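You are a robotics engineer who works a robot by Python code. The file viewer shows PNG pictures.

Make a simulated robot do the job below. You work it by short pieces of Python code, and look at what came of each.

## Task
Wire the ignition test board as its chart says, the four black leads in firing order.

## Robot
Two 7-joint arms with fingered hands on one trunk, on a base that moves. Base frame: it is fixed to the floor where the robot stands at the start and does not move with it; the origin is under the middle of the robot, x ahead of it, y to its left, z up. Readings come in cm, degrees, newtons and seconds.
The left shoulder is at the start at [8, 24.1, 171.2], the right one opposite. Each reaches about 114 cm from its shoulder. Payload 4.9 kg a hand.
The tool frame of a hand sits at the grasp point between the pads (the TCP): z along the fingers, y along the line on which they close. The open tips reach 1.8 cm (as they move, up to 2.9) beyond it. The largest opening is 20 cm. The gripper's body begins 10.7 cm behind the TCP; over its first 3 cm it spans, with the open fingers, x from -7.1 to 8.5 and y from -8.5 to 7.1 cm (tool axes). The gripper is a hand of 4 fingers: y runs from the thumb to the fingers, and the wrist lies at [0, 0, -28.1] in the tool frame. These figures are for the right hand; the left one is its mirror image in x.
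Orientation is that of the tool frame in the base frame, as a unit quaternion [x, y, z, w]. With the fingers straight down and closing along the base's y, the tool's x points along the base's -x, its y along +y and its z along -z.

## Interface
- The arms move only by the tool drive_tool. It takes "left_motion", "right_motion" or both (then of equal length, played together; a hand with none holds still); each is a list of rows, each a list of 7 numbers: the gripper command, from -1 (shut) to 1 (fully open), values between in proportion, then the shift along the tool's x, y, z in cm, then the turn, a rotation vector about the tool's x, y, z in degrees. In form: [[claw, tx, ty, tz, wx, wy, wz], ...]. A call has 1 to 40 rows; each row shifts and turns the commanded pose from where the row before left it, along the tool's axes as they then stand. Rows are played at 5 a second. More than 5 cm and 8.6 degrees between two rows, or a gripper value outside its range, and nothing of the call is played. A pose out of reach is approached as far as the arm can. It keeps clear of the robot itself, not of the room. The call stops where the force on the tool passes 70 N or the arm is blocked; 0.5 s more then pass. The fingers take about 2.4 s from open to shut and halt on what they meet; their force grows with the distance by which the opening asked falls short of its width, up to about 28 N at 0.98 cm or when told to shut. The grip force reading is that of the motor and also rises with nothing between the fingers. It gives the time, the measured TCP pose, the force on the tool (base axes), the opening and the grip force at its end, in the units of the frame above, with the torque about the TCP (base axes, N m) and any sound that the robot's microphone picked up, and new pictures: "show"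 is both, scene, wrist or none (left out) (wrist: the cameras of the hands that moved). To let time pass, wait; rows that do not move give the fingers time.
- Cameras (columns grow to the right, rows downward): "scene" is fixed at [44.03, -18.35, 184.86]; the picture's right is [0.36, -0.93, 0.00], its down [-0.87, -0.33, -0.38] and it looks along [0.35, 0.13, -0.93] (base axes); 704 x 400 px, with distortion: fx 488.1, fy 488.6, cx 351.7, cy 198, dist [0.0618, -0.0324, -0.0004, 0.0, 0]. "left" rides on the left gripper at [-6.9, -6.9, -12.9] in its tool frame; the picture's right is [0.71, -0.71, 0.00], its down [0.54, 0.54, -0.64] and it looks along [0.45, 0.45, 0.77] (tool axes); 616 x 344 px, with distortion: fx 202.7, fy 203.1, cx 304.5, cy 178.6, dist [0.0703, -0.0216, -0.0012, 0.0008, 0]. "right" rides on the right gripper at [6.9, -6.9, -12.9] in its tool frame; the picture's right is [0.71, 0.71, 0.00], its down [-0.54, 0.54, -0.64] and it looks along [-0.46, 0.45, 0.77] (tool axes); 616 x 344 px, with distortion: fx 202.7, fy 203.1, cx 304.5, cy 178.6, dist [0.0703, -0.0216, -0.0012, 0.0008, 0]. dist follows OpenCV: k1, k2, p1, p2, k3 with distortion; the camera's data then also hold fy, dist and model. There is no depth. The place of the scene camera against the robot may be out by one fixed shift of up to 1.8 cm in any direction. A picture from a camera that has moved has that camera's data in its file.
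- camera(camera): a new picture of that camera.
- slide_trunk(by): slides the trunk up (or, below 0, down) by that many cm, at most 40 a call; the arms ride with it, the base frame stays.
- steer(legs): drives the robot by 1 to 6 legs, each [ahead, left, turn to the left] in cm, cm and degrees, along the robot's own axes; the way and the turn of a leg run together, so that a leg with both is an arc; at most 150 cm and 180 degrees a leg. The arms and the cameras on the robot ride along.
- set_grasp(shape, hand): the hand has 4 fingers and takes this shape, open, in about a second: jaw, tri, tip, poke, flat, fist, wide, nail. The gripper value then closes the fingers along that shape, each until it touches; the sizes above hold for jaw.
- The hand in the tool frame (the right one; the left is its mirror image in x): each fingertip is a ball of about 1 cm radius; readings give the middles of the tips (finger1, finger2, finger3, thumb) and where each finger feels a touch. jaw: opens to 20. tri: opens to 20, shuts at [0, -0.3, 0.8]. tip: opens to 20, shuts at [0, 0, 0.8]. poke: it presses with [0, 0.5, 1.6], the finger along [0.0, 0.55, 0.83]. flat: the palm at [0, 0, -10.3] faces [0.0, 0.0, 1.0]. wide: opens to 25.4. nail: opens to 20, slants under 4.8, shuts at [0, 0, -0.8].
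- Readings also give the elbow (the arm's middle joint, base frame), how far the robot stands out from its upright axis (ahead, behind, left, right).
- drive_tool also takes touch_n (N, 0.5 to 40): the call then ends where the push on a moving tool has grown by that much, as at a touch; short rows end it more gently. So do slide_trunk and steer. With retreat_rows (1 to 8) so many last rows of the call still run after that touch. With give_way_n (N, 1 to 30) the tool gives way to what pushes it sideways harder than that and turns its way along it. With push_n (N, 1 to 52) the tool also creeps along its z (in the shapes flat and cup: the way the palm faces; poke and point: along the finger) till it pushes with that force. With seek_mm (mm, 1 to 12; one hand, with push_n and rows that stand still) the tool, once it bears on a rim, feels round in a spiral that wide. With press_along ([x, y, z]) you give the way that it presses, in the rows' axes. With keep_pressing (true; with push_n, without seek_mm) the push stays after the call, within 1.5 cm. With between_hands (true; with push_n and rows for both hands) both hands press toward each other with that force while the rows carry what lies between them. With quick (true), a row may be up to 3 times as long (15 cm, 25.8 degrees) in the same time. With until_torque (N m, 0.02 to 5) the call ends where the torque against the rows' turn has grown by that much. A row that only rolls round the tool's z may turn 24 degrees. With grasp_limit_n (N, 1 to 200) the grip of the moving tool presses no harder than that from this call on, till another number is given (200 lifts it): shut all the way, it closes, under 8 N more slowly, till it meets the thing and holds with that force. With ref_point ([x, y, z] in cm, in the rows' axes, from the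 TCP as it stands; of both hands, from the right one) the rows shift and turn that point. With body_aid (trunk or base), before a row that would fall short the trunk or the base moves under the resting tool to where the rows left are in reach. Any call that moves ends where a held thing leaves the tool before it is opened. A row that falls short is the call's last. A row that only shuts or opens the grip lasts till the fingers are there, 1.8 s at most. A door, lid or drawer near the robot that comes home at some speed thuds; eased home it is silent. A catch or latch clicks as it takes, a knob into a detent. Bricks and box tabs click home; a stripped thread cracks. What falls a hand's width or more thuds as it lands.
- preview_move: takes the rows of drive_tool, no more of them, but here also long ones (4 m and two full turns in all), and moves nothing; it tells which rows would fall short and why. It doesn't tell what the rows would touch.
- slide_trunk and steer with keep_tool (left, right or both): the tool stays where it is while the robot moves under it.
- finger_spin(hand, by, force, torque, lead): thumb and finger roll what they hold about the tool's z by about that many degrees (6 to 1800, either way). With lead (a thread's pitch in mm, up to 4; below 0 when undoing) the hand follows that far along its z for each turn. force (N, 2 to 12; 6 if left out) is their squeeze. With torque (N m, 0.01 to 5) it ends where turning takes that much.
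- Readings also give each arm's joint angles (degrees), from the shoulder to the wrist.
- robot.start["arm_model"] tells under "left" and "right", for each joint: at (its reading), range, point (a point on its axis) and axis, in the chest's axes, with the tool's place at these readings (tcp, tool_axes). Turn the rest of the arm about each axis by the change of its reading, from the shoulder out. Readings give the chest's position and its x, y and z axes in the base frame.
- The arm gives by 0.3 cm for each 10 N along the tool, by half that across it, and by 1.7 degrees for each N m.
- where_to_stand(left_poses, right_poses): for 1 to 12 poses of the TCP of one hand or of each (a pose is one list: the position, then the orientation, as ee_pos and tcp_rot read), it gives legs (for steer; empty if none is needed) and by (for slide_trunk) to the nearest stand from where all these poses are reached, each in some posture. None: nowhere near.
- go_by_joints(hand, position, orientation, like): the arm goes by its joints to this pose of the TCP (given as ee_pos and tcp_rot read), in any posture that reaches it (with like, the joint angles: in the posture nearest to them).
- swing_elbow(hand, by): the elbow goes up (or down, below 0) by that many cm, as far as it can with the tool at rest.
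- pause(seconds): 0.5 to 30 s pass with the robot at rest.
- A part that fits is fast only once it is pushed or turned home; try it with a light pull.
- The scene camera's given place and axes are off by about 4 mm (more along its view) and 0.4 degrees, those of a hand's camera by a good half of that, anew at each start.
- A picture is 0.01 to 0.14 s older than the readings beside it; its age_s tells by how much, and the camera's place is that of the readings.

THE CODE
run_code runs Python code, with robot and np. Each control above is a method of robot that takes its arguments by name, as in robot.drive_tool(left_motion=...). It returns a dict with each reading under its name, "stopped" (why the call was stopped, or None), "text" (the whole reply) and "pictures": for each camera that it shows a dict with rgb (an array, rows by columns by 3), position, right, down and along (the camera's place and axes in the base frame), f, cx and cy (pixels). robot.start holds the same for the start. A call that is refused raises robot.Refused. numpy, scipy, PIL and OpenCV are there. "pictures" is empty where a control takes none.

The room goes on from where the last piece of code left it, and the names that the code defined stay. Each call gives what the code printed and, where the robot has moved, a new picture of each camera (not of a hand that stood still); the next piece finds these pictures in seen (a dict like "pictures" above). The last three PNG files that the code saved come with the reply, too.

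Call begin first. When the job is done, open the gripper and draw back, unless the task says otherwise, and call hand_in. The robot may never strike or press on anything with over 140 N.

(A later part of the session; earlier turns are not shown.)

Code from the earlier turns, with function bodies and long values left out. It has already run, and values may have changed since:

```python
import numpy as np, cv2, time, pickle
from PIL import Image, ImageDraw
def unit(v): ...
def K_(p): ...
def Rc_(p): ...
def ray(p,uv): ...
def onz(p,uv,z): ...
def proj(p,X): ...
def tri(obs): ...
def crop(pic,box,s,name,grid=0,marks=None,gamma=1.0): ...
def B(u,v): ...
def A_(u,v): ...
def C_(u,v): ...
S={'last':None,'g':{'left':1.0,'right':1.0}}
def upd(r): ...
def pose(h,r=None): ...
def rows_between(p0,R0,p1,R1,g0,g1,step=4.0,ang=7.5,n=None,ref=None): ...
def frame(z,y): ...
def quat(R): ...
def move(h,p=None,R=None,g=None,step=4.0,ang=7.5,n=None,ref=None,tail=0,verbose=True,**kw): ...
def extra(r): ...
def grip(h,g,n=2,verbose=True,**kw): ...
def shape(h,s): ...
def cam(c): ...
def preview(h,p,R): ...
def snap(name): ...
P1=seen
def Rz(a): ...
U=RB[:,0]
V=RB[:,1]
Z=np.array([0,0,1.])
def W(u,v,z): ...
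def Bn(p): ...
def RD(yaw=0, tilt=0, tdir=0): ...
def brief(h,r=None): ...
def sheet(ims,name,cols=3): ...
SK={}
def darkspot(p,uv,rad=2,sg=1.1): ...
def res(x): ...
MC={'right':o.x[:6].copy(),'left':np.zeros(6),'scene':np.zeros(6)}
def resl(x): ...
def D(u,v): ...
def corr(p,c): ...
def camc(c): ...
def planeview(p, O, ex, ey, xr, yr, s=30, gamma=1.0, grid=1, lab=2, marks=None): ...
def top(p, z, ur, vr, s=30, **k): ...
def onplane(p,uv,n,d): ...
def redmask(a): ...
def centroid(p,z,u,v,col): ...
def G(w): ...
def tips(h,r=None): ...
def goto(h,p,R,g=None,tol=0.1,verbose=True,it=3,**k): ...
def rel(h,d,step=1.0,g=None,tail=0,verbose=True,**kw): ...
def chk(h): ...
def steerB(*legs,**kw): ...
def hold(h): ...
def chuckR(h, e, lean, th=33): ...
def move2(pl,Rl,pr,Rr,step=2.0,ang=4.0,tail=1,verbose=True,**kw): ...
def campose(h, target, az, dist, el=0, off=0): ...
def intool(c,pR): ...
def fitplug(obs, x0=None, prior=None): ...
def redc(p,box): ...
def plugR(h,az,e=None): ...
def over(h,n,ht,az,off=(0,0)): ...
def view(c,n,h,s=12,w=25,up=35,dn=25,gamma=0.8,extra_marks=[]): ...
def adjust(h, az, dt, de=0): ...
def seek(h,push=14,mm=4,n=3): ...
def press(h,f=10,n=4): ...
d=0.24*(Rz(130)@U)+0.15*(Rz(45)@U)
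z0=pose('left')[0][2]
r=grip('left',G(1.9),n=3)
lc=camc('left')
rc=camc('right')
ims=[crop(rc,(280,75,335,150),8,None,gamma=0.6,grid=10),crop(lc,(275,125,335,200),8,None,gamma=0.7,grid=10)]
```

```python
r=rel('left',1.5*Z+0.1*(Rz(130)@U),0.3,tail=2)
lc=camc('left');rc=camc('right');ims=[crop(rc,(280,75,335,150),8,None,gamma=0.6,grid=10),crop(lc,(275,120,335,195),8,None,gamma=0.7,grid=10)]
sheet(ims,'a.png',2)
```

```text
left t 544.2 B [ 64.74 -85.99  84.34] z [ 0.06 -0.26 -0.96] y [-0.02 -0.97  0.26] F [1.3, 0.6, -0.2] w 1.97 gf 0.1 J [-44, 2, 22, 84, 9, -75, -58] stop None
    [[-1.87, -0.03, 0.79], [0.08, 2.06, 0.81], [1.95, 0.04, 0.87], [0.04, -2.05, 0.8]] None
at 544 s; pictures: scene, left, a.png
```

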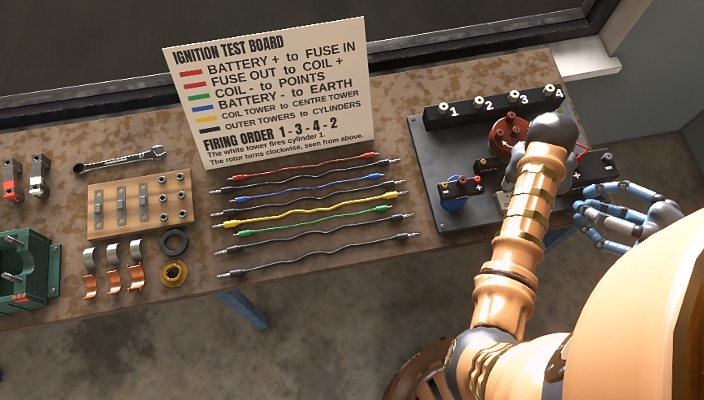

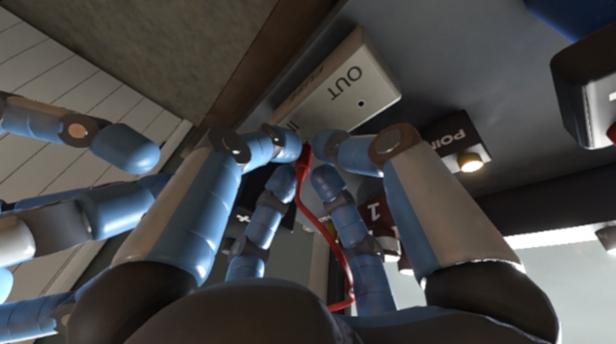

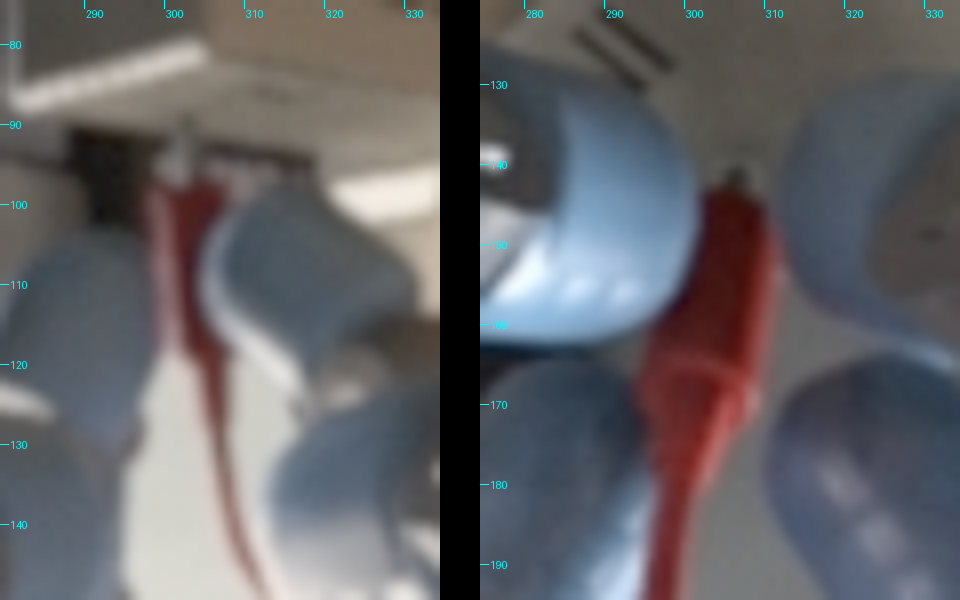

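```python
r=rel('left',0.25*Z-0.1*(Rz(45)@U),0.3,tail=1,verbose=False)
r=grip('left',G(1.3),n=2);r=grip('left',G(0.8),n=3)
rc=camc('right');ims=[crop(rc,(280,75,335,150),8,None,gamma=0.6,grid=10)]
r=seek('left',push=14,mm=3)
rc=camc('right');ims+=[crop(rc,(280,75,335,150),8,None,gamma=0.6,grid=10)]
sheet(ims,'a.png',2)
```

```text
left w 1.72 gf 10.2 [[-1.42, 0.03, 0.61], [0.04, 1.3, 0.48], [1.32, 0.01, 0.57], [0.02, -1.42, 0.55]] [('left_touch', [[-0.69, -0.06, 0.54], [0.0, 0.59, 0.47], [0.45, 0.03, 0.65], [-0.04, -0.68, 0.67]])] [-0.7, 0.7, 0.1] None
left w 1.69 gf 23.7 [[-1.3, 0.09, 0.44], [-0.03, 1.3, 0.36], [1.26, 0.02, 0.6], [0.02, -1.42, 0.55]] [('left_touch', [[-0.74, 0.03, 0.66], [0.03, 0.49, 0.4], [0.52, 0.0, 0.52], [0.01, -0.65, 0.63]])] [0.3, 1.4, 0.0] None
left t 563.9 B [ 64.72 -86.1   83.99] z [ 0.05 -0.25 -0.97] y [-0.02 -0.97  0.25] F [-4.0, 1.9, 6.1] w 1.72 gf 25.8 J [-42, 3, 21, 83, 9, -76, -58] stop None
   >> the left tool went since the first touch: [0.21, 0.0, -0.3]
   went [ 0.18  0.02 -0.56] [[-1.3, 0.14, 0.54], [0.12, 1.16, 0.5], [1.26, 0.02, 0.6], [0.03, -1.27, 0.48]] [[-0.71, 0.11, 0.51], [-0.01, 0.68, 0.38], [0.45, -0.05, 0.49], [0.06, -0.72, 0.58]]
at 564 s; pictures: scene, left, a.png
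```

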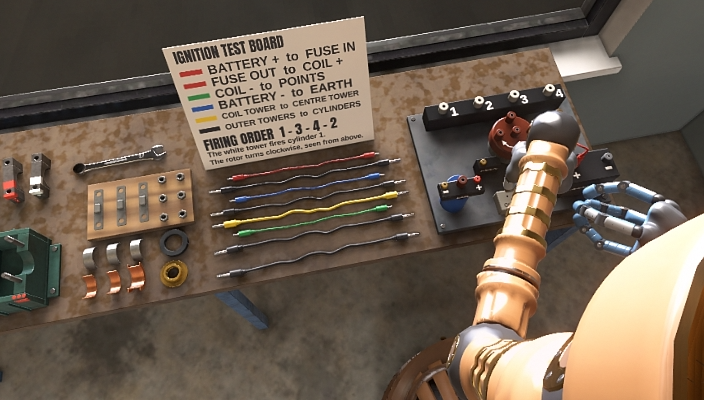

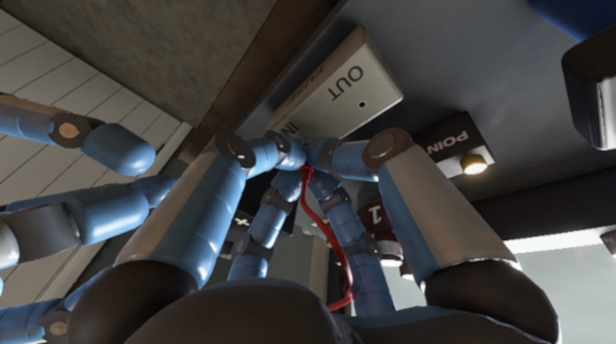

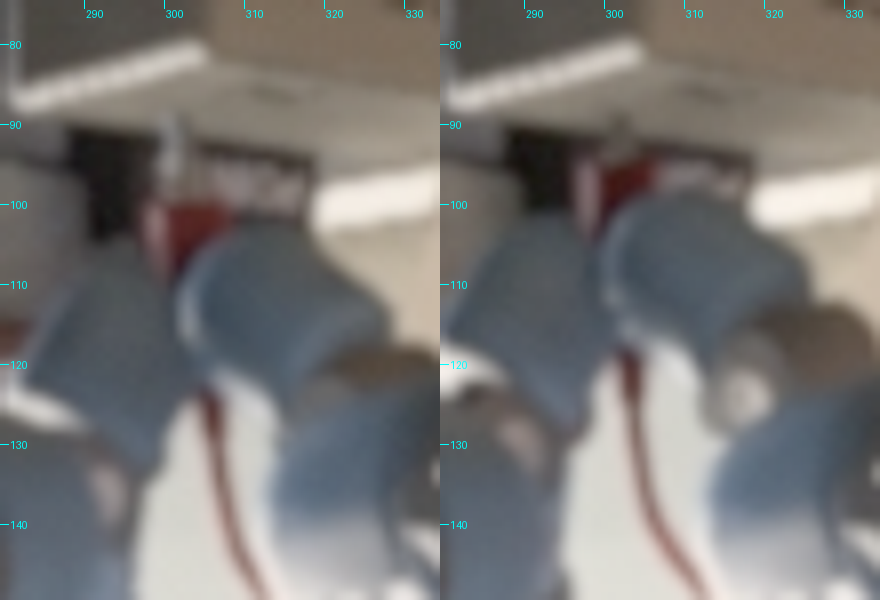

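```python
F=np.array(S['last']['left_wrist_force']);F[2]=0
r=rel('left',0.15*unit(F),1,tail=2)
r=press('left',15,n=8)
rc=camc('right');ims=[crop(rc,(280,75,335,150),8,None,gamma=0.6,grid=10)]
sheet(ims,'a.png',2)
```

```text
left t 564.5 B [ 64.71 -86.07  83.99] z [ 0.05 -0.25 -0.97] y [-0.02 -0.97  0.25] F [-1.7, 1.3, 5.1] w 1.71 gf 25.8 J [-42, 3, 21, 83, 9, -76, -58] stop None
    [[-1.3, 0.14, 0.54], [0.12, 1.16, 0.5], [1.26, 0.02, 0.6], [0.03, -1.27, 0.48]] [[-0.54, 0.04, 0.58], [0.05, 0.56, 0.4], [0.5, -0.02, 0.55], [0.04, -0.66, 0.58]]
left t 566.3 B [ 64.7  -86.16  83.87] z [ 0.05 -0.25 -0.97] y [-0.02 -0.97  0.25] F [-4.5, 1.2, 14.5] w 1.72 gf 25.6 J [-42, 3, 21, 82, 9, -75, -58] stop None
   went [-0.01 -0.09 -0.12] [[-0.67, 0.09, 0.48], [0.05, 0.7, 0.35], [0.45, -0.04, 0.43], [-0.04, -0.55, 0.57]]
at 566 s; pictures: scene, a.png
```

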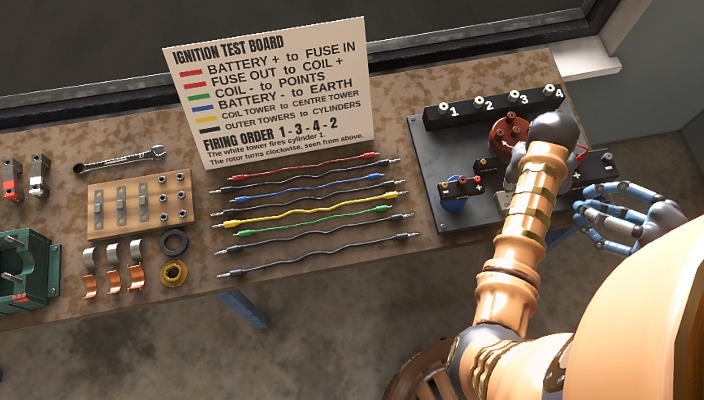

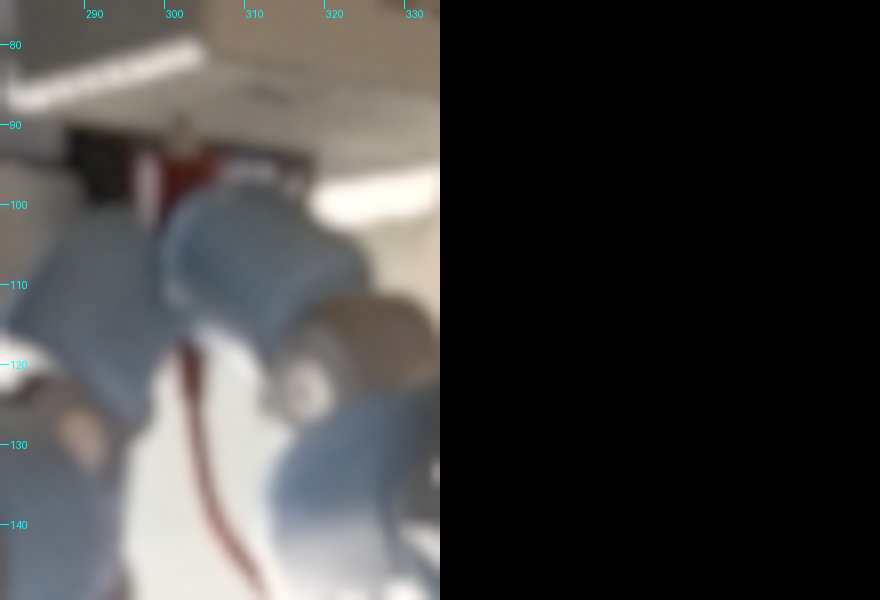

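```python
r=rel('left',0.25*Z,1,tail=2);print(r.get('left_mean force'))
r=rel('left',np.array([-0.25,0.06,0]),1,tail=4);print(r.get('left_mean force'))
r=press('left',18,n=8);print(r.get('left_mean force'),r['left_moment'])
rc=camc('right');ims=[crop(rc,(280,75,335,150),8,None,gamma=0.6,grid=10)]
sheet(ims,'a.png',1)
```

```text
left t 567.0 B [ 64.68 -86.15  83.88] z [ 0.05 -0.25 -0.97] y [-0.03 -0.97  0.25] F [-3.0, -0.4, 8.7] w 1.66 gf 25.3 J [-42, 3, 21, 83, 9, -75, -58] stop None
    [[-1.3, 0.14, 0.54], [0.12, 1.16, 0.5], [1.23, 0.07, 0.47], [0.03, -1.27, 0.48]] [[-0.66, 0.11, 0.48], [0.05, 0.7, 0.39], [0.55, 0.04, 0.52], [-0.06, -0.64, 0.63]]
[-2.91, 0.8, 9.51]
left t 568.1 B [ 64.58 -85.98  83.93] z [ 0.05 -0.25 -0.97] y [-0.02 -0.97  0.25] F [1.0, -0.6, 7.6] w 1.7 gf 26.3 J [-42, 3, 21, 83, 9, -75, -58] stop None
    [[-1.3, 0.14, 0.54], [0.12, 1.16, 0.5], [1.23, 0.07, 0.47], [0.03, -1.27, 0.48]] [[-0.53, 0.09, 0.52], [0.02, 0.63, 0.36], [0.49, 0.09, 0.47], [0.11, -0.54, 0.68]]
[1.16, 0.28, 8.11]
left t 569.9 B [ 64.59 -85.96  83.71] z [ 0.05 -0.25 -0.97] y [-0.02 -0.97  0.25] F [-0.8, 1.0, 18.4] w 1.71 gf 26.5 J [-42, 3, 21, 83, 9, -75, -58] stop None
   went [ 0.01  0.02 -0.22] [[-0.67, 0.09, 0.52], [0.05, 0.57, 0.4], [0.48, 0.04, 0.43], [-0.02, -0.52, 0.6]]
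[-0.77, 0.52, 16.63] [0.01, 0.05, -0.01]
at 570 s; pictures: scene, a.png
```

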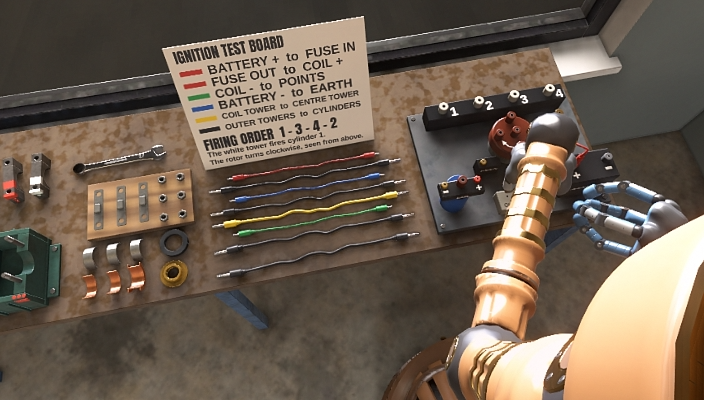

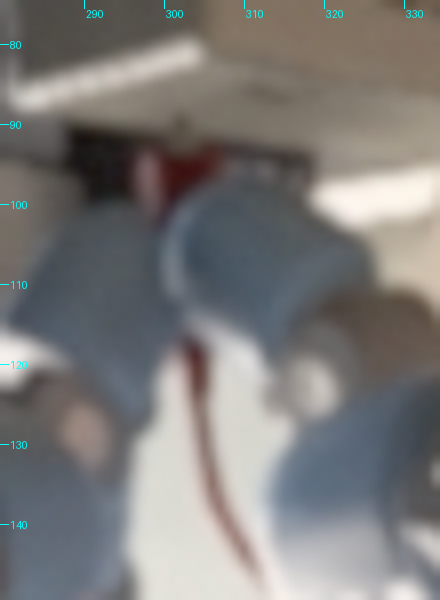

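```python
r=rel('left',0.5*Z,1,tail=3);print(r.get('left_mean force'))
r=grip('left',G(2.6),n=3)
lc=camc('left');rc=camc('right')
mk=[SK['IN']-0.3*Z+k*Z for k in (0,1,2,3,4)]
ims=[crop(rc,(280,75,335,150),9,None,gamma=0.6,grid=10,marks=proj(rc,mk)),crop(lc,(275,120,335,195),9,None,gamma=0.6,grid=10,marks=proj(lc,mk))]
sheet(ims,'a.png',2)
```

```text
left t 570.8 B [ 64.55 -85.99  83.75] z [ 0.05 -0.25 -0.97] y [-0.02 -0.97  0.25] F [-0.4, 1.2, 7.2] w 1.7 gf 26.1 J [-42, 3, 20, 83, 9, -75, -58] stop None
    [[-1.37, 0.2, 0.52], [0.06, 1.18, 0.52], [1.23, 0.07, 0.47], [0.01, -1.36, 0.5]] [[-0.59, 0.13, 0.52], [0.15, 0.62, 0.37], [0.48, -0.02, 0.53], [0.01, -0.52, 0.57]]
[-0.1, 0.27, 7.36]
left w 2.6 gf 0.1 [[-2.3, 0.04, 0.82], [-0.02, 2.33, 0.75], [2.26, -0.04, 0.73], [0.0, -2.25, 0.78]] [] [-0.4, 0.1, -0.4] None
at 572 s; pictures: scene, left, a.png
```

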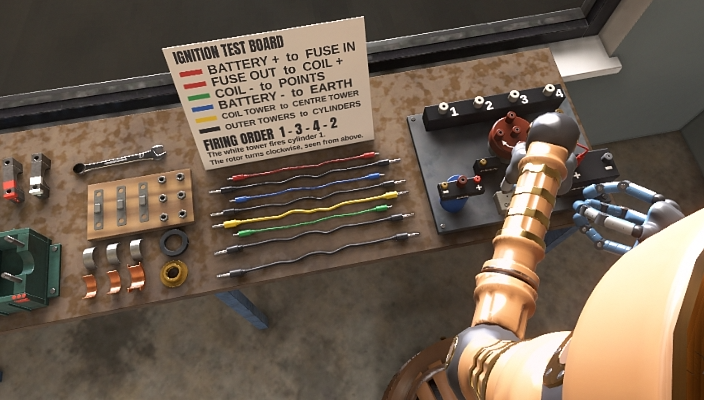

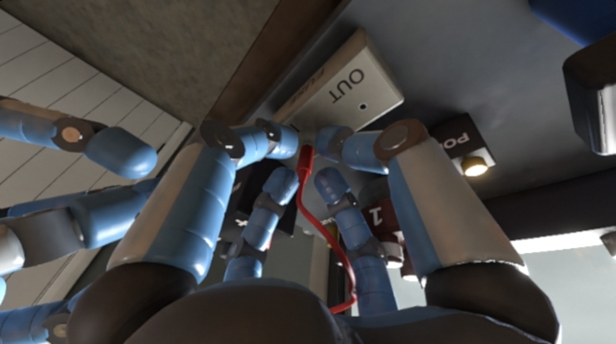

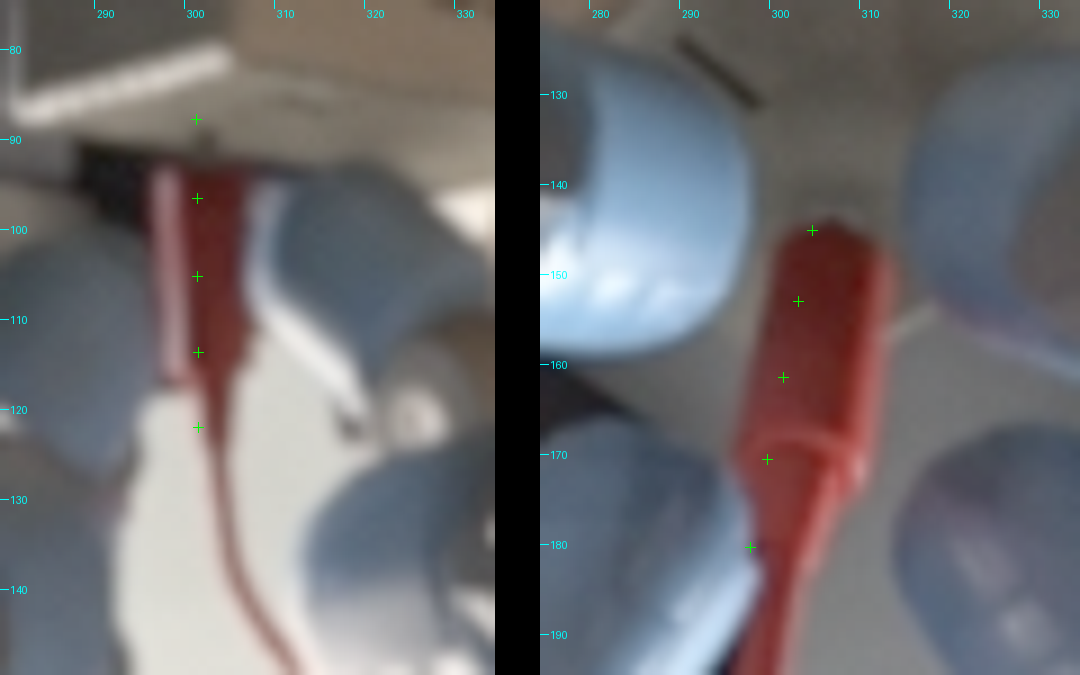

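```python
r=rel('left',0.2*Z,1,tail=1,verbose=False)
r=grip('left',G(1.3),n=2);r=grip('left',G(0.7),n=3)
r=press('left',25,n=10);print(r.get('left_mean force'),r['left_moment'])
rc=camc('right');ims=[crop(rc,(280,75,335,150),8,None,gamma=0.6,grid=10)]
sheet(ims,'a.png',1)
```

```text
left w 1.29 gf 0.0 [[-1.54, -0.01, 0.74], [-0.04, 1.69, 0.93], [1.62, -0.11, 0.81], [-0.07, -1.64, 0.77]] [('left_touch', [None, [0.05, 0.83, 0.66], None, None])] [0.5, -0.5, 1.1] None
left w 1.26 gf 15.5 [[-1.33, -0.07, 0.7], [-0.01, 1.33, 0.64], [1.27, -0.17, 0.76], [0.01, -1.25, 0.53]] [('left_touch', [[-0.63, -0.01, 0.65], [0.02, 0.72, 0.66], [0.6, -0.02, 0.68], [-0.02, -0.46, 0.75]])] [0.8, -1.7, -0.6] None
left t 577.6 B [ 64.55 -86.16  82.87] z [ 0.05 -0.26 -0.97] y [-0.02 -0.97  0.25] F [-5.4, -0.3, 25.4] w 1.35 gf 19.1 J [-42, 3, 20, 81, 9, -73, -59] stop None
   >> heard: snap
   went [ 0.07 -0.06 -0.72] [[-0.57, 0.09, 0.55], [0.01, 0.86, 0.5], [0.6, 0.03, 0.6], [0.01, -0.55, 0.68]]
[-3.39, -0.77, 18.35] [0.01, 0.05, 0.03]
at 578 s; pictures: scene, left, a.png
```

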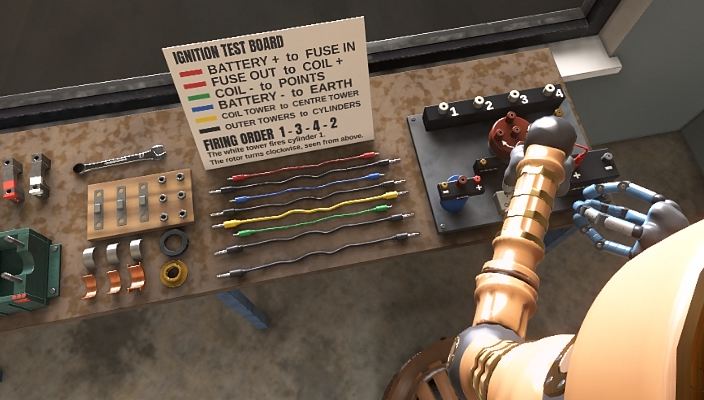

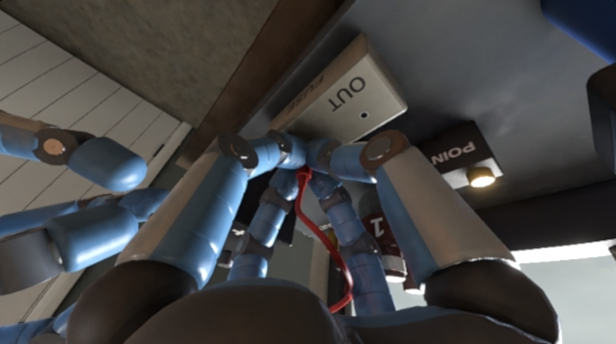

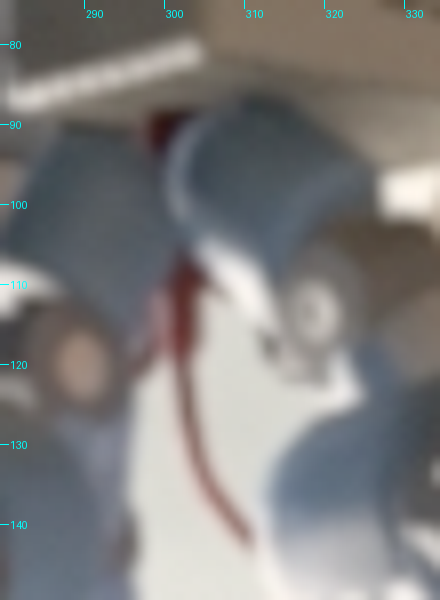

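```python
r=rel('left',0.6*Z,1,tail=1)
r=grip('left',G(3.0),n=2)
r=rel('left',3.5*Z+0.8*(Rz(135)@U),1.0)
r=rel('left',3*Z+3*(Rz(135)@U),1.0,g=G(5.5))
r=rel('left',5*Z+7*(Rz(135)@U),2.0)
rc=camc('right')
r=move('right',W(50,-102,100),None)
sheet([crop(rc,(220,60,400,200),4,None,gamma=0.7)],'a.png',1)
```

```text
left t 578.1 B [ 64.62 -86.09  82.79] z [ 0.05 -0.26 -0.97] y [-0.02 -0.97  0.25] F [-1.8, -1.1, 11.3] w 1.33 gf 18.5 J [-42, 3, 20, 81, 9, -74, -58] stop None
    [[-1.36, -0.01, 0.59], [-0.01, 1.33, 0.64], [1.23, -0.04, 0.58], [-0.03, -1.1, 0.52]] [[-0.62, 0.09, 0.69], [-0.03, 0.8, 0.59], [0.58, 0.01, 0.56], [0.01, -0.51, 0.72]]
left w 3.14 gf 0.1 [[-2.47, -0.01, 0.77], [0.03, 2.51, 0.95], [2.47, 0.06, 0.77], [0.04, -2.41, 0.75]] [('left_touch', [None, None, None, [-0.58, -2.39, 1.8]])] [1.0, -2.1, 6.9] None
left t 581.3 B [ 63.96 -85.36  85.73] z [ 0.05 -0.26 -0.97] y [-0.02 -0.97  0.25] F [-0.7, 0.7, -0.8] w 3.0 gf 0.1 J [-42, 1, 20, 88, 10, -78, -57] stop None
    [[-2.47, -0.01, 0.77], [0.03, 2.41, 0.83], [2.47, 0.06, 0.77], [0.02, -2.55, 0.96]] None
left t 582.7 B [ 61.81 -83.33  88.83] z [ 0.05 -0.26 -0.97] y [-0.02 -0.97  0.25] F [-0.2, 0.1, 0.2] w 5.29 gf 0.0 J [-42, -3, 19, 96, 11, -82, -55] stop None
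    [[-3.7, 0.02, 0.79], [-0.04, 3.73, 0.75], [3.7, -0.06, 0.8], [-0.02, -3.77, 0.96]] None
left t 584.2 B [ 56.88 -78.44  93.79] z [ 0.06 -0.26 -0.97] y [-0.02 -0.97  0.25] F [0.0, -0.1, 0.0] w 5.29 gf 0.1 J [-41, -12, 18, 111, 13, -88, -53] stop None
    [[-3.7, 0.02, 0.79], [-0.04, 3.73, 0.75], [3.7, -0.06, 0.8], [-0.02, -3.77, 0.96]] None
right t 585.5 B [  50.04 -102.14   99.93] z [ 0.69  0.57 -0.45] y [-0.21  0.74  0.63] F [-0.8, -0.4, 0.3] w 2.98 gf 0.2 J [66, -26, -16, 110, 54, -99, -146] stop None
at 585 s; pictures: scene, right, left, a.png
```

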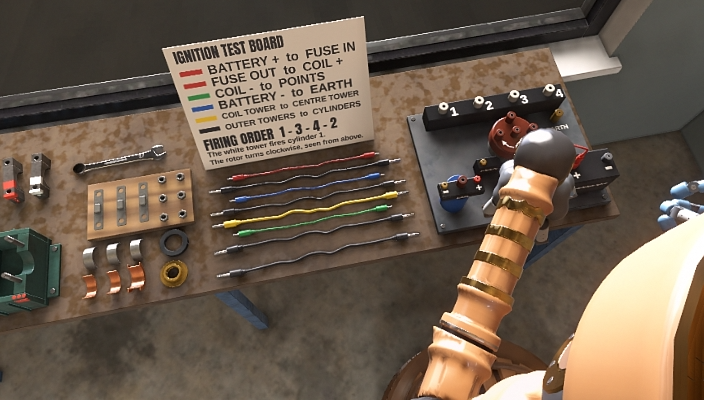

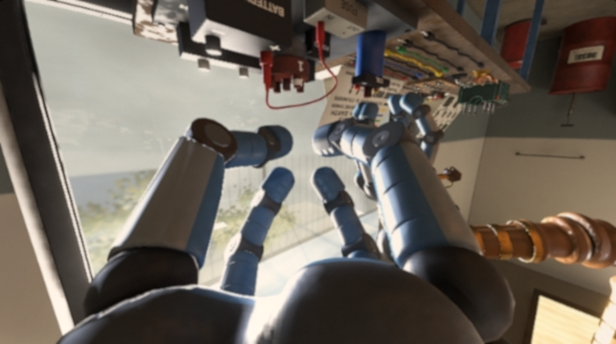

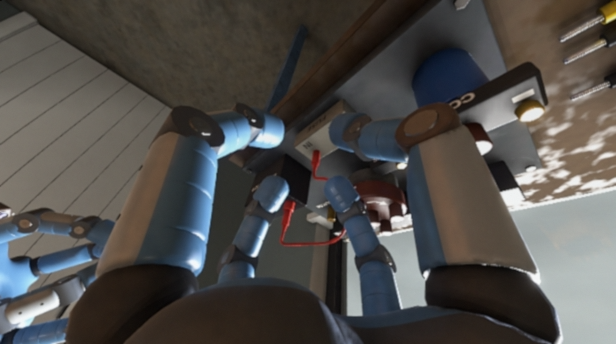

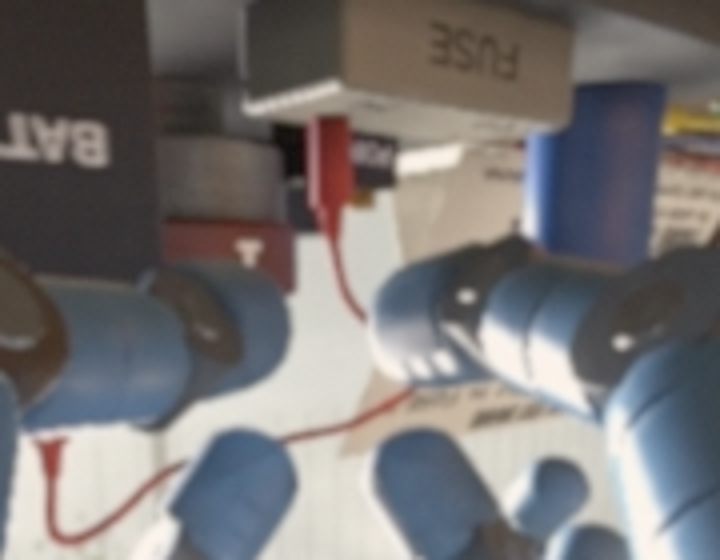

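```python
move('right',W(52,-104,106),chuckR('right',Z,Rz(-120)@U,30))
move('left',W(62,-62,102),RD(-135,10,180),g=1.0)
r=upd(robot.slide_trunk(by=-4))
move('left',W(72,-52,92),RD(-135,0,180),tail=2)
la=camc('left')
move('left',W(76,-60,99),RD(-60,0,180),tail=2)
lb=camc('left');sc=camc('scene')
sheet([top(p,76.6,(72,90),(-62,-46),30,gamma=0.7) for p in (la,lb)],'a.png',2)
sheet([Image.fromarray(p['rgb']) for p in (la,lb)],'b.png',2)
```

```text
right t 587.2 B [  51.9  -104.    106.06] z [ 0.25  0.44 -0.86] y [-0.31  0.88  0.36] F [-0.4, 0.1, -0.2] w 2.98 gf 0.0 J [51, -12, -29, 124, 26, -113, -129] stop None
left t 589.1 B [ 62.08 -61.98 102.01] z [ 0.17 -0.   -0.99] y [ 0.7  -0.7   0.12] F [-0.1, 0.0, 1.1] w 19.96 gf 0.1 J [-32, -13, 23, 124, 1, -103, -21] stop None
left t 591.9 B [ 72.02 -51.91  92.07] z [ 0. -0. -1.] y [ 0.71 -0.71  0.  ] F [0.1, -0.2, -0.3] w 19.96 gf 0.1 J [-23, 3, 37, 101, -2, -104, -47] stop None
left t 594.6 B [ 76.07 -60.23  98.87] z [ 0.    0.01 -1.  ] y [0.87 0.5  0.01] F [0.6, -0.1, 0.3] w 19.96 gf 0.1 J [-32, 13, 41, 102, -9, -111, 30] stop None
at 595 s; pictures: scene, right, left, a.png, b.png
```

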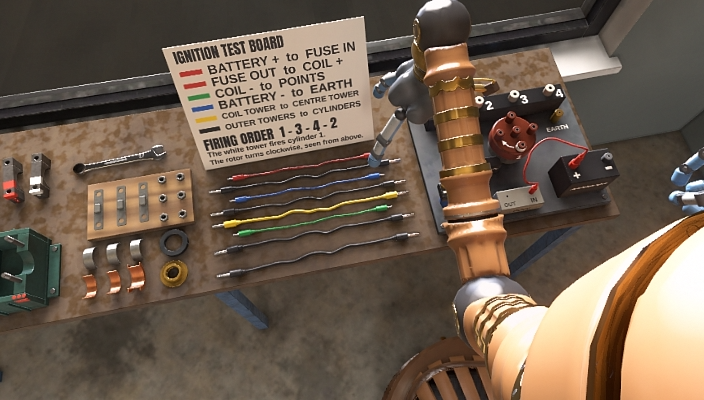

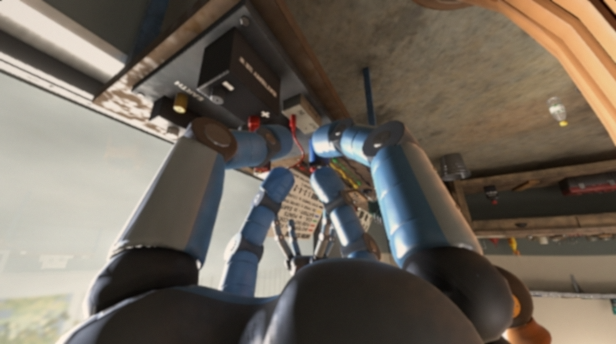

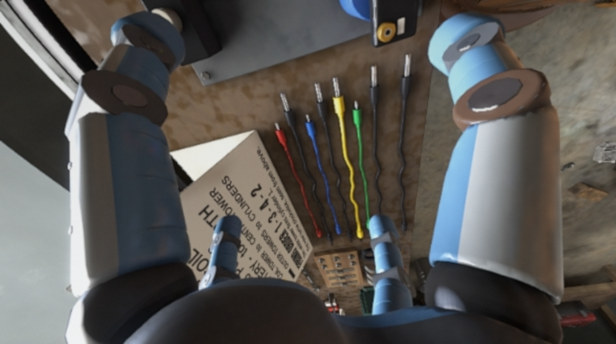

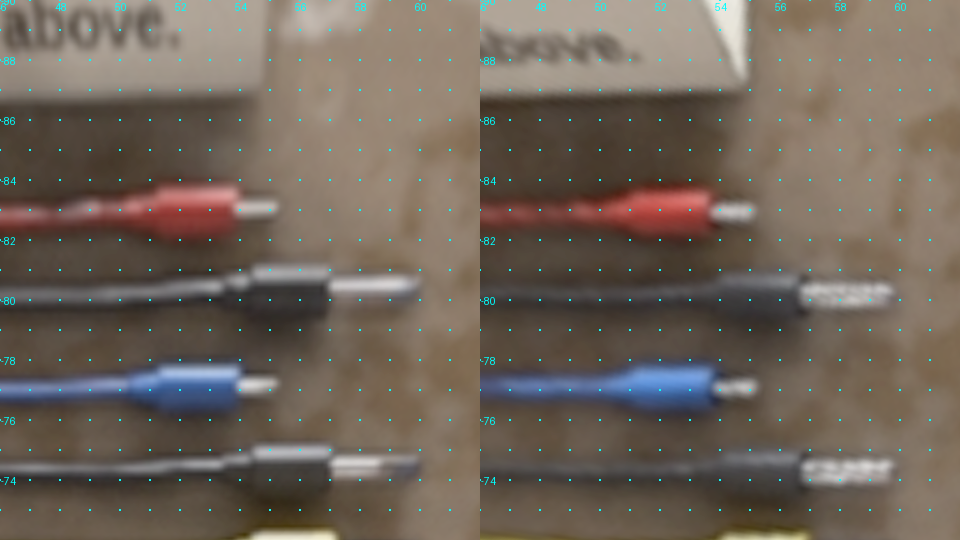

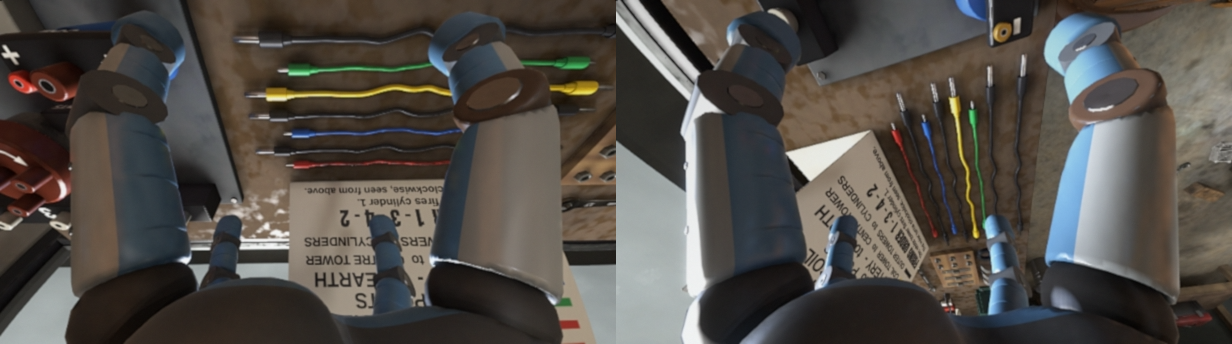

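```python
crop(lb,(160,110,290,210),7,'a.png',grid=10)
for uv in [(255,131),(220,159),(183,188),(172,152)]:print(Bn(onplane(lb,uv,V,-54.9)))
print(tri([(la,(236,197)),(lb,(205,76))]), Bn(tri([(la,(236,197)),(lb,(205,76))])[0]))
sheet([top(p,77.6,(68,92),(-72,-58),30,gamma=0.7) for p in (la,lb,corr(P1['scene'],MC['scene']))],'b.png',3)
```

```text
[ 86.9  -54.9   77.48]
[ 91.44 -54.9   84.76]
[ 95.06 -54.9   90.51]
[103.85 -54.9   77.95]
(array([111.24,  -8.02,  77.07]), array([0.11, 0.11])) [ 90.55 -65.12  77.07]
at 595 s; pictures: a.png, b.png
```

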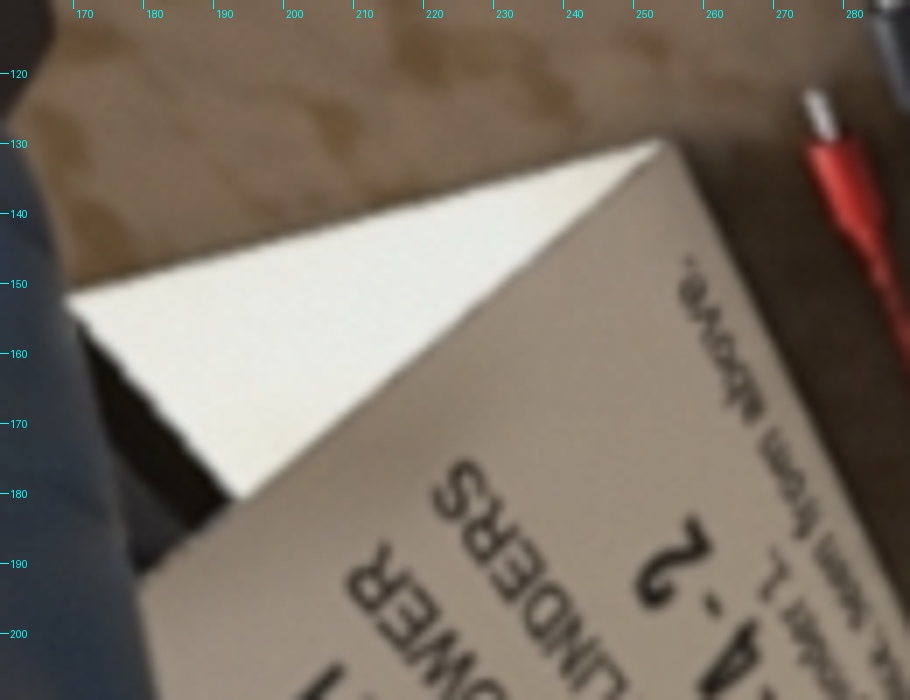

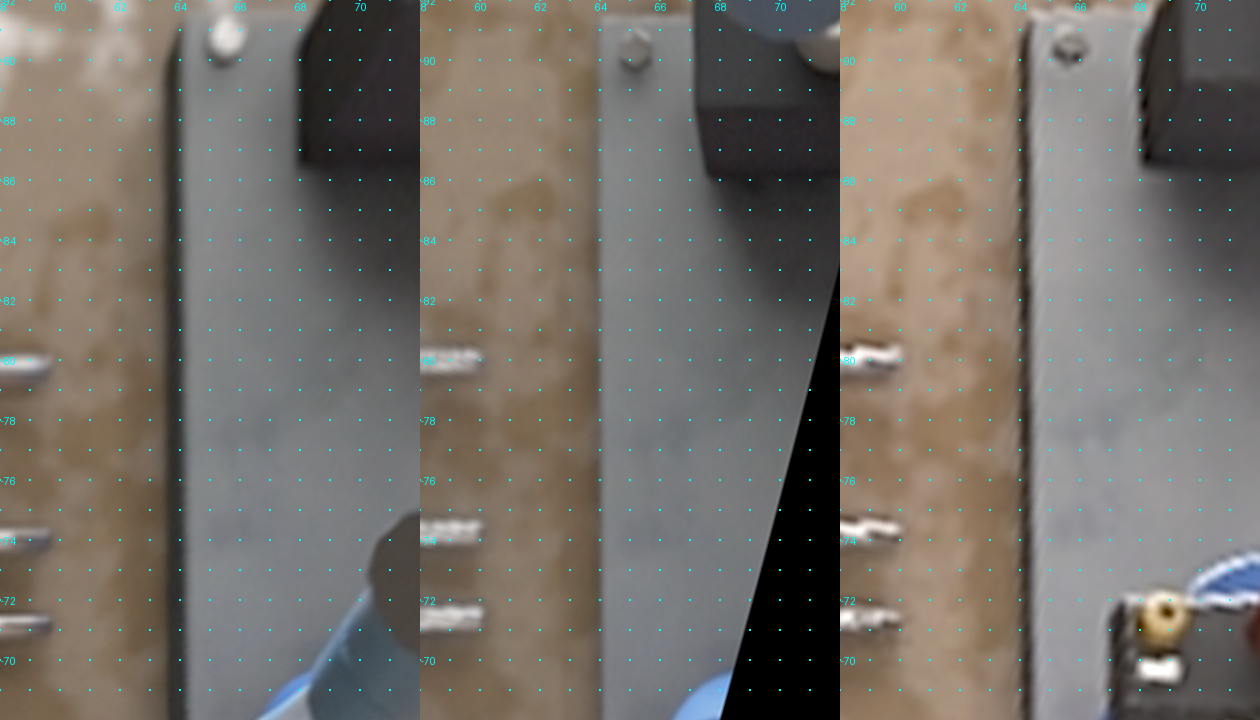

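```python
def RP(yaw,lu=0,lv=0):
    # lean: wrist toward +u by lu deg, toward +v by lv deg
    return RD(yaw,np.hypot(lu,lv),np.degrees(np.arctan2(lv,lu)))
move('left',W(72,-48,97),RD(-90))
shape('left','tip');grip('left',G(2.4),n=2);grip('left',G(1.6),n=2)
Rp=RP(-90,-5,2)
def tcp_for(X,R): return np.array(X)-0.8*R[:,2]
move('left',tcp_for(W(80,-52.4,84),Rp),Rp)
goto('left',tcp_for(W(82.9,-52.45,79.2),Rp),Rp,step=1.0);print(Bn(tips('left')))
lc=camc('left')
sheet([top(lc,76.6,(76,90),(-60,-46),36,gamma=0.7),crop(lc,(220,90,390,260),3,None,marks=proj(lc,tips('left')))],'a.png',2)
```

```text
left t 595.9 B [ 71.94 -47.94  97.1 ] z [ 0.   -0.01 -1.  ] y [1. 0. 0.] F [0.2, 0.2, 1.1] w 19.96 gf 0.0 J [-21, 5, 41, 107, -3, -111, -8] stop None
left w 2.4 gf 0.0 [[-14.48, -0.03, -1.28], [0.0, 2.09, 0.78], [14.69, -0.01, -1.28], [-0.01, -2.21, 0.84]] [] [-0.7, -0.7, -0.3] None
left w 1.6 gf 0.0 [[-14.66, 0.04, -1.36], [-0.02, 1.76, 0.74], [14.69, -0.01, -1.28], [-0.03, -1.8, 0.77]] [] [0.1, 0.0, -0.3] None
left t 603.3 B [ 80.17 -52.48  84.61] z [ 0.08 -0.03 -1.  ] y [1.   0.   0.08] F [0.0, 0.1, -0.1] w 1.65 gf 0.0 J [-22, 12, 43, 82, -6, -87, -8] stop None
   off by [ 0.26  0.03 -0.19] 0.6
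left t 607.8 B [ 82.77 -52.47  80.06] z [ 0.09 -0.03 -1.  ] y [ 1.   -0.    0.09] F [-0.2, -0.1, 0.1] w 1.65 gf 0.1 J [-18, 17, 43, 70, -9, -79, -10] stop None
[[ 82.66 -67.09  81.79]
 [ 84.69 -52.47  79.4 ]
 [ 82.68 -37.75  80.96]
 [ 81.04 -52.52  79.14]]
at 608 s; pictures: scene, left, a.png
```

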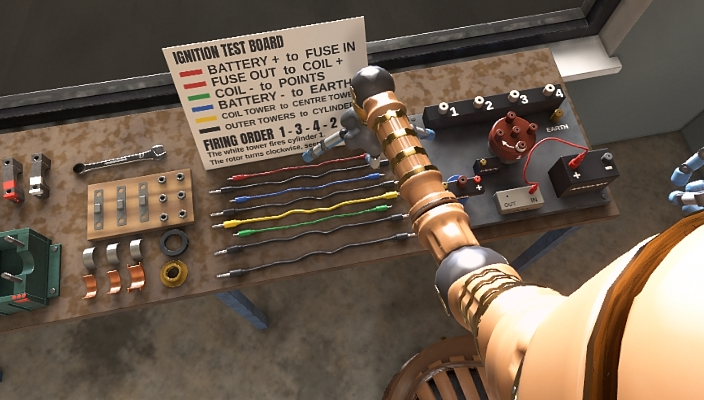

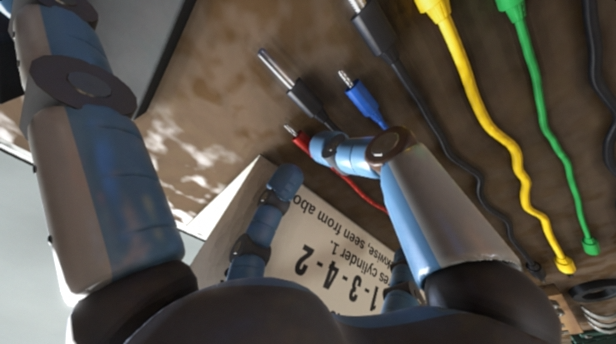

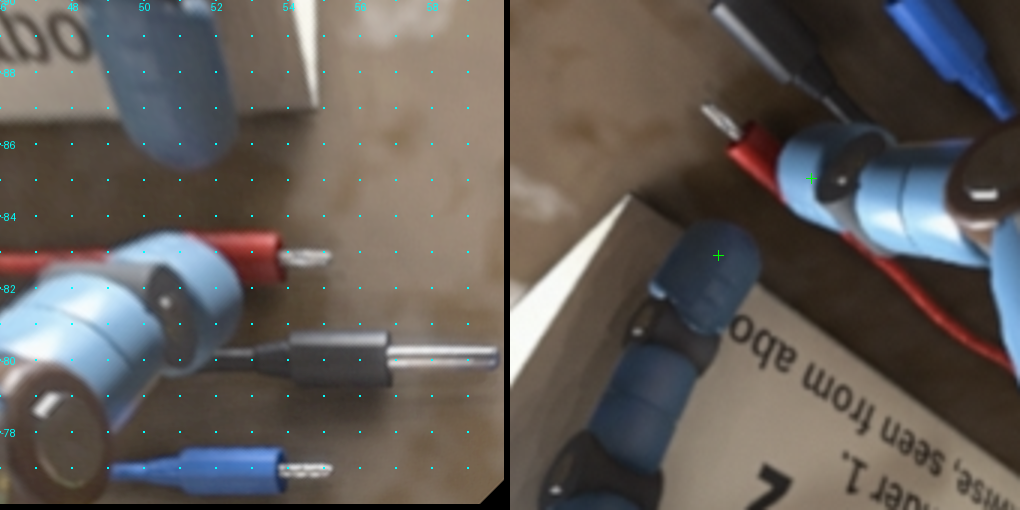

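```python
r=rel('left',W(0,0.1,-2.6),0.13,touch_n=2.5);print(Bn(tips('left')))
r=grip('left',S['g']['left'],n=3,push_n=8);brief('left');print(Bn(tips('left')))
```

```text
left t 611.9 B [ 82.53 -52.26  78.18] z [ 0.09 -0.03 -1.  ] y [ 1.   -0.    0.09] F [0.0, -0.1, 0.2] w 1.71 gf 0.0 J [-17, 18, 42, 67, -9, -76, -10] stop stopped in row 18 (left hand): the force on the tool changed by as much as was asked; the commanded pose now lies on the row's line, as far along as the tool got
    [[-14.66, 0.04, -1.36], [0.02, 1.86, 0.82], [14.69, -0.01, -1.28], [0.0, -1.72, 0.76]] None
[[ 82.42 -66.88  79.91]
 [ 84.45 -52.27  77.52]
 [ 82.45 -37.55  79.08]
 [ 80.88 -52.28  77.28]]
left w 1.62 gf 0.0 [[-14.66, 0.04, -1.36], [0.02, 1.86, 0.82], [14.69, -0.01, -1.28], [0.0, -1.72, 0.76]] [('left_touch', [None, None, None, [0.63, -1.76, 1.9]])] [-2.2, -0.7, 8.1] None
left t 612.9 B [ 82.55 -52.28  78.16] z [ 0.08 -0.03 -1.  ] y [ 1.   -0.    0.08] F [-2.2, -0.7, 8.1] w 1.62 gf 0.0 J [-16, 18, 42, 66, -10, -76, -10] stop None
[[ 82.41 -66.89  79.89]
 [ 84.47 -52.28  77.49]
 [ 82.51 -37.56  79.06]
 [ 80.9  -52.29  77.26]]
at 613 s; pictures: scene, left
```

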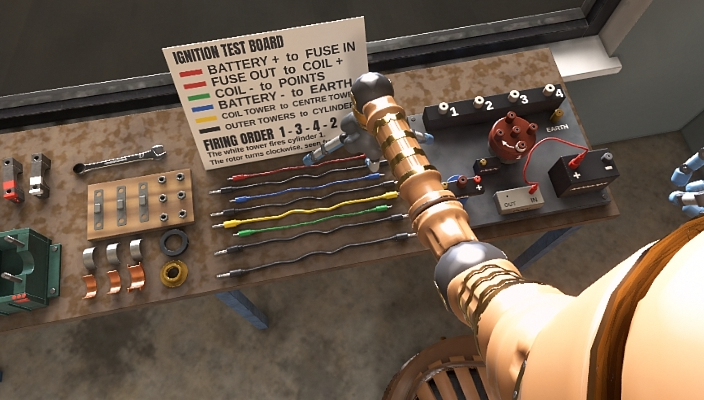

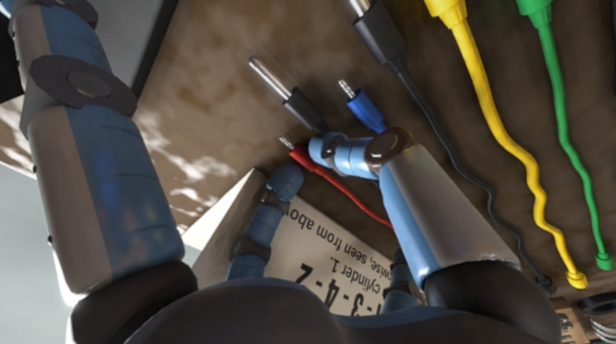

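```python
def ang(h,n=6):
    T=[];F=[]
    for i in range(n):
        r=upd(robot.camera(camera=h));t=r.get(h+'_touch')
        if t is None or t[1] is None or t[3] is None: print('no touch',t);return None
        T.append([t[1],t[3]]);F.append([r[h+'_fingertips'][1],r[h+'_fingertips'][3]])
    T=np.mean(T,0);F=np.mean(F,0);d=T-F
    print('t',r['time'],'w',r[h+'_grip_width'],'gf',r[h+'_grip_force'],'tips',F.ravel(),'contact',T.ravel(),'angle',np.degrees(np.arctan2(d[:,2].mean(),np.abs(d[:,1]).mean())).round(1))
r=rel('left',0.12*Z,1,tail=1)
r=grip('left',-1,n=4,grasp_limit_n=6)
r=rel('left',W(-0.2,0,1.6),0.4);ang('left',1)
lc=camc('left')
sheet([crop(lc,(255,120,345,210),6,None,marks=proj(lc,tips('left'))),top(lc,76.25,(74,86),(-58,-44),45,gamma=0.7)],'a.png',2)
```

```text
left t 613.4 B [ 82.58 -52.28  78.17] z [ 0.08 -0.02 -1.  ] y [ 1.   -0.    0.08] F [-0.8, -0.3, 5.3] w 1.61 gf 0.0 J [-17, 18, 42, 66, -10, -76, -10] stop None
    [[-14.66, 0.04, -1.36], [0.02, 1.86, 0.82], [14.69, -0.01, -1.28], [0.0, -1.72, 0.76]] [None, None, None, [0.61, -1.99, 1.89]]
left w 0.69 gf 4.2 [[-13.16, 0.04, -0.14], [0.09, 1.36, 0.88], [12.66, -0.02, 0.09], [-0.09, -1.2, 0.71]] [('left_touch', [[-13.17, 0.03, 0.64], [0.01, 0.48, 1.07], None, [0.1, -0.58, 1.18]])] [0.4, -0.6, 3.0] None
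left t 616.3 B [ 82.43 -52.44  79.6 ] z [ 0.09 -0.03 -1.  ] y [1.   0.   0.09] F [0.3, 0.2, 0.7] w 0.67 gf 5.1 J [-17, 17, 42, 70, -9, -78, -10] stop None
    [[-12.88, -0.02, 0.08], [0.09, 1.36, 0.88], [12.59, -0.04, 0.2], [-0.09, -1.2, 0.71]] [None, [-0.05, 0.5, 1.13], None, [0.0, -0.5, 1.13]]
no touch None
at 616 s; pictures: scene, left, a.png
```

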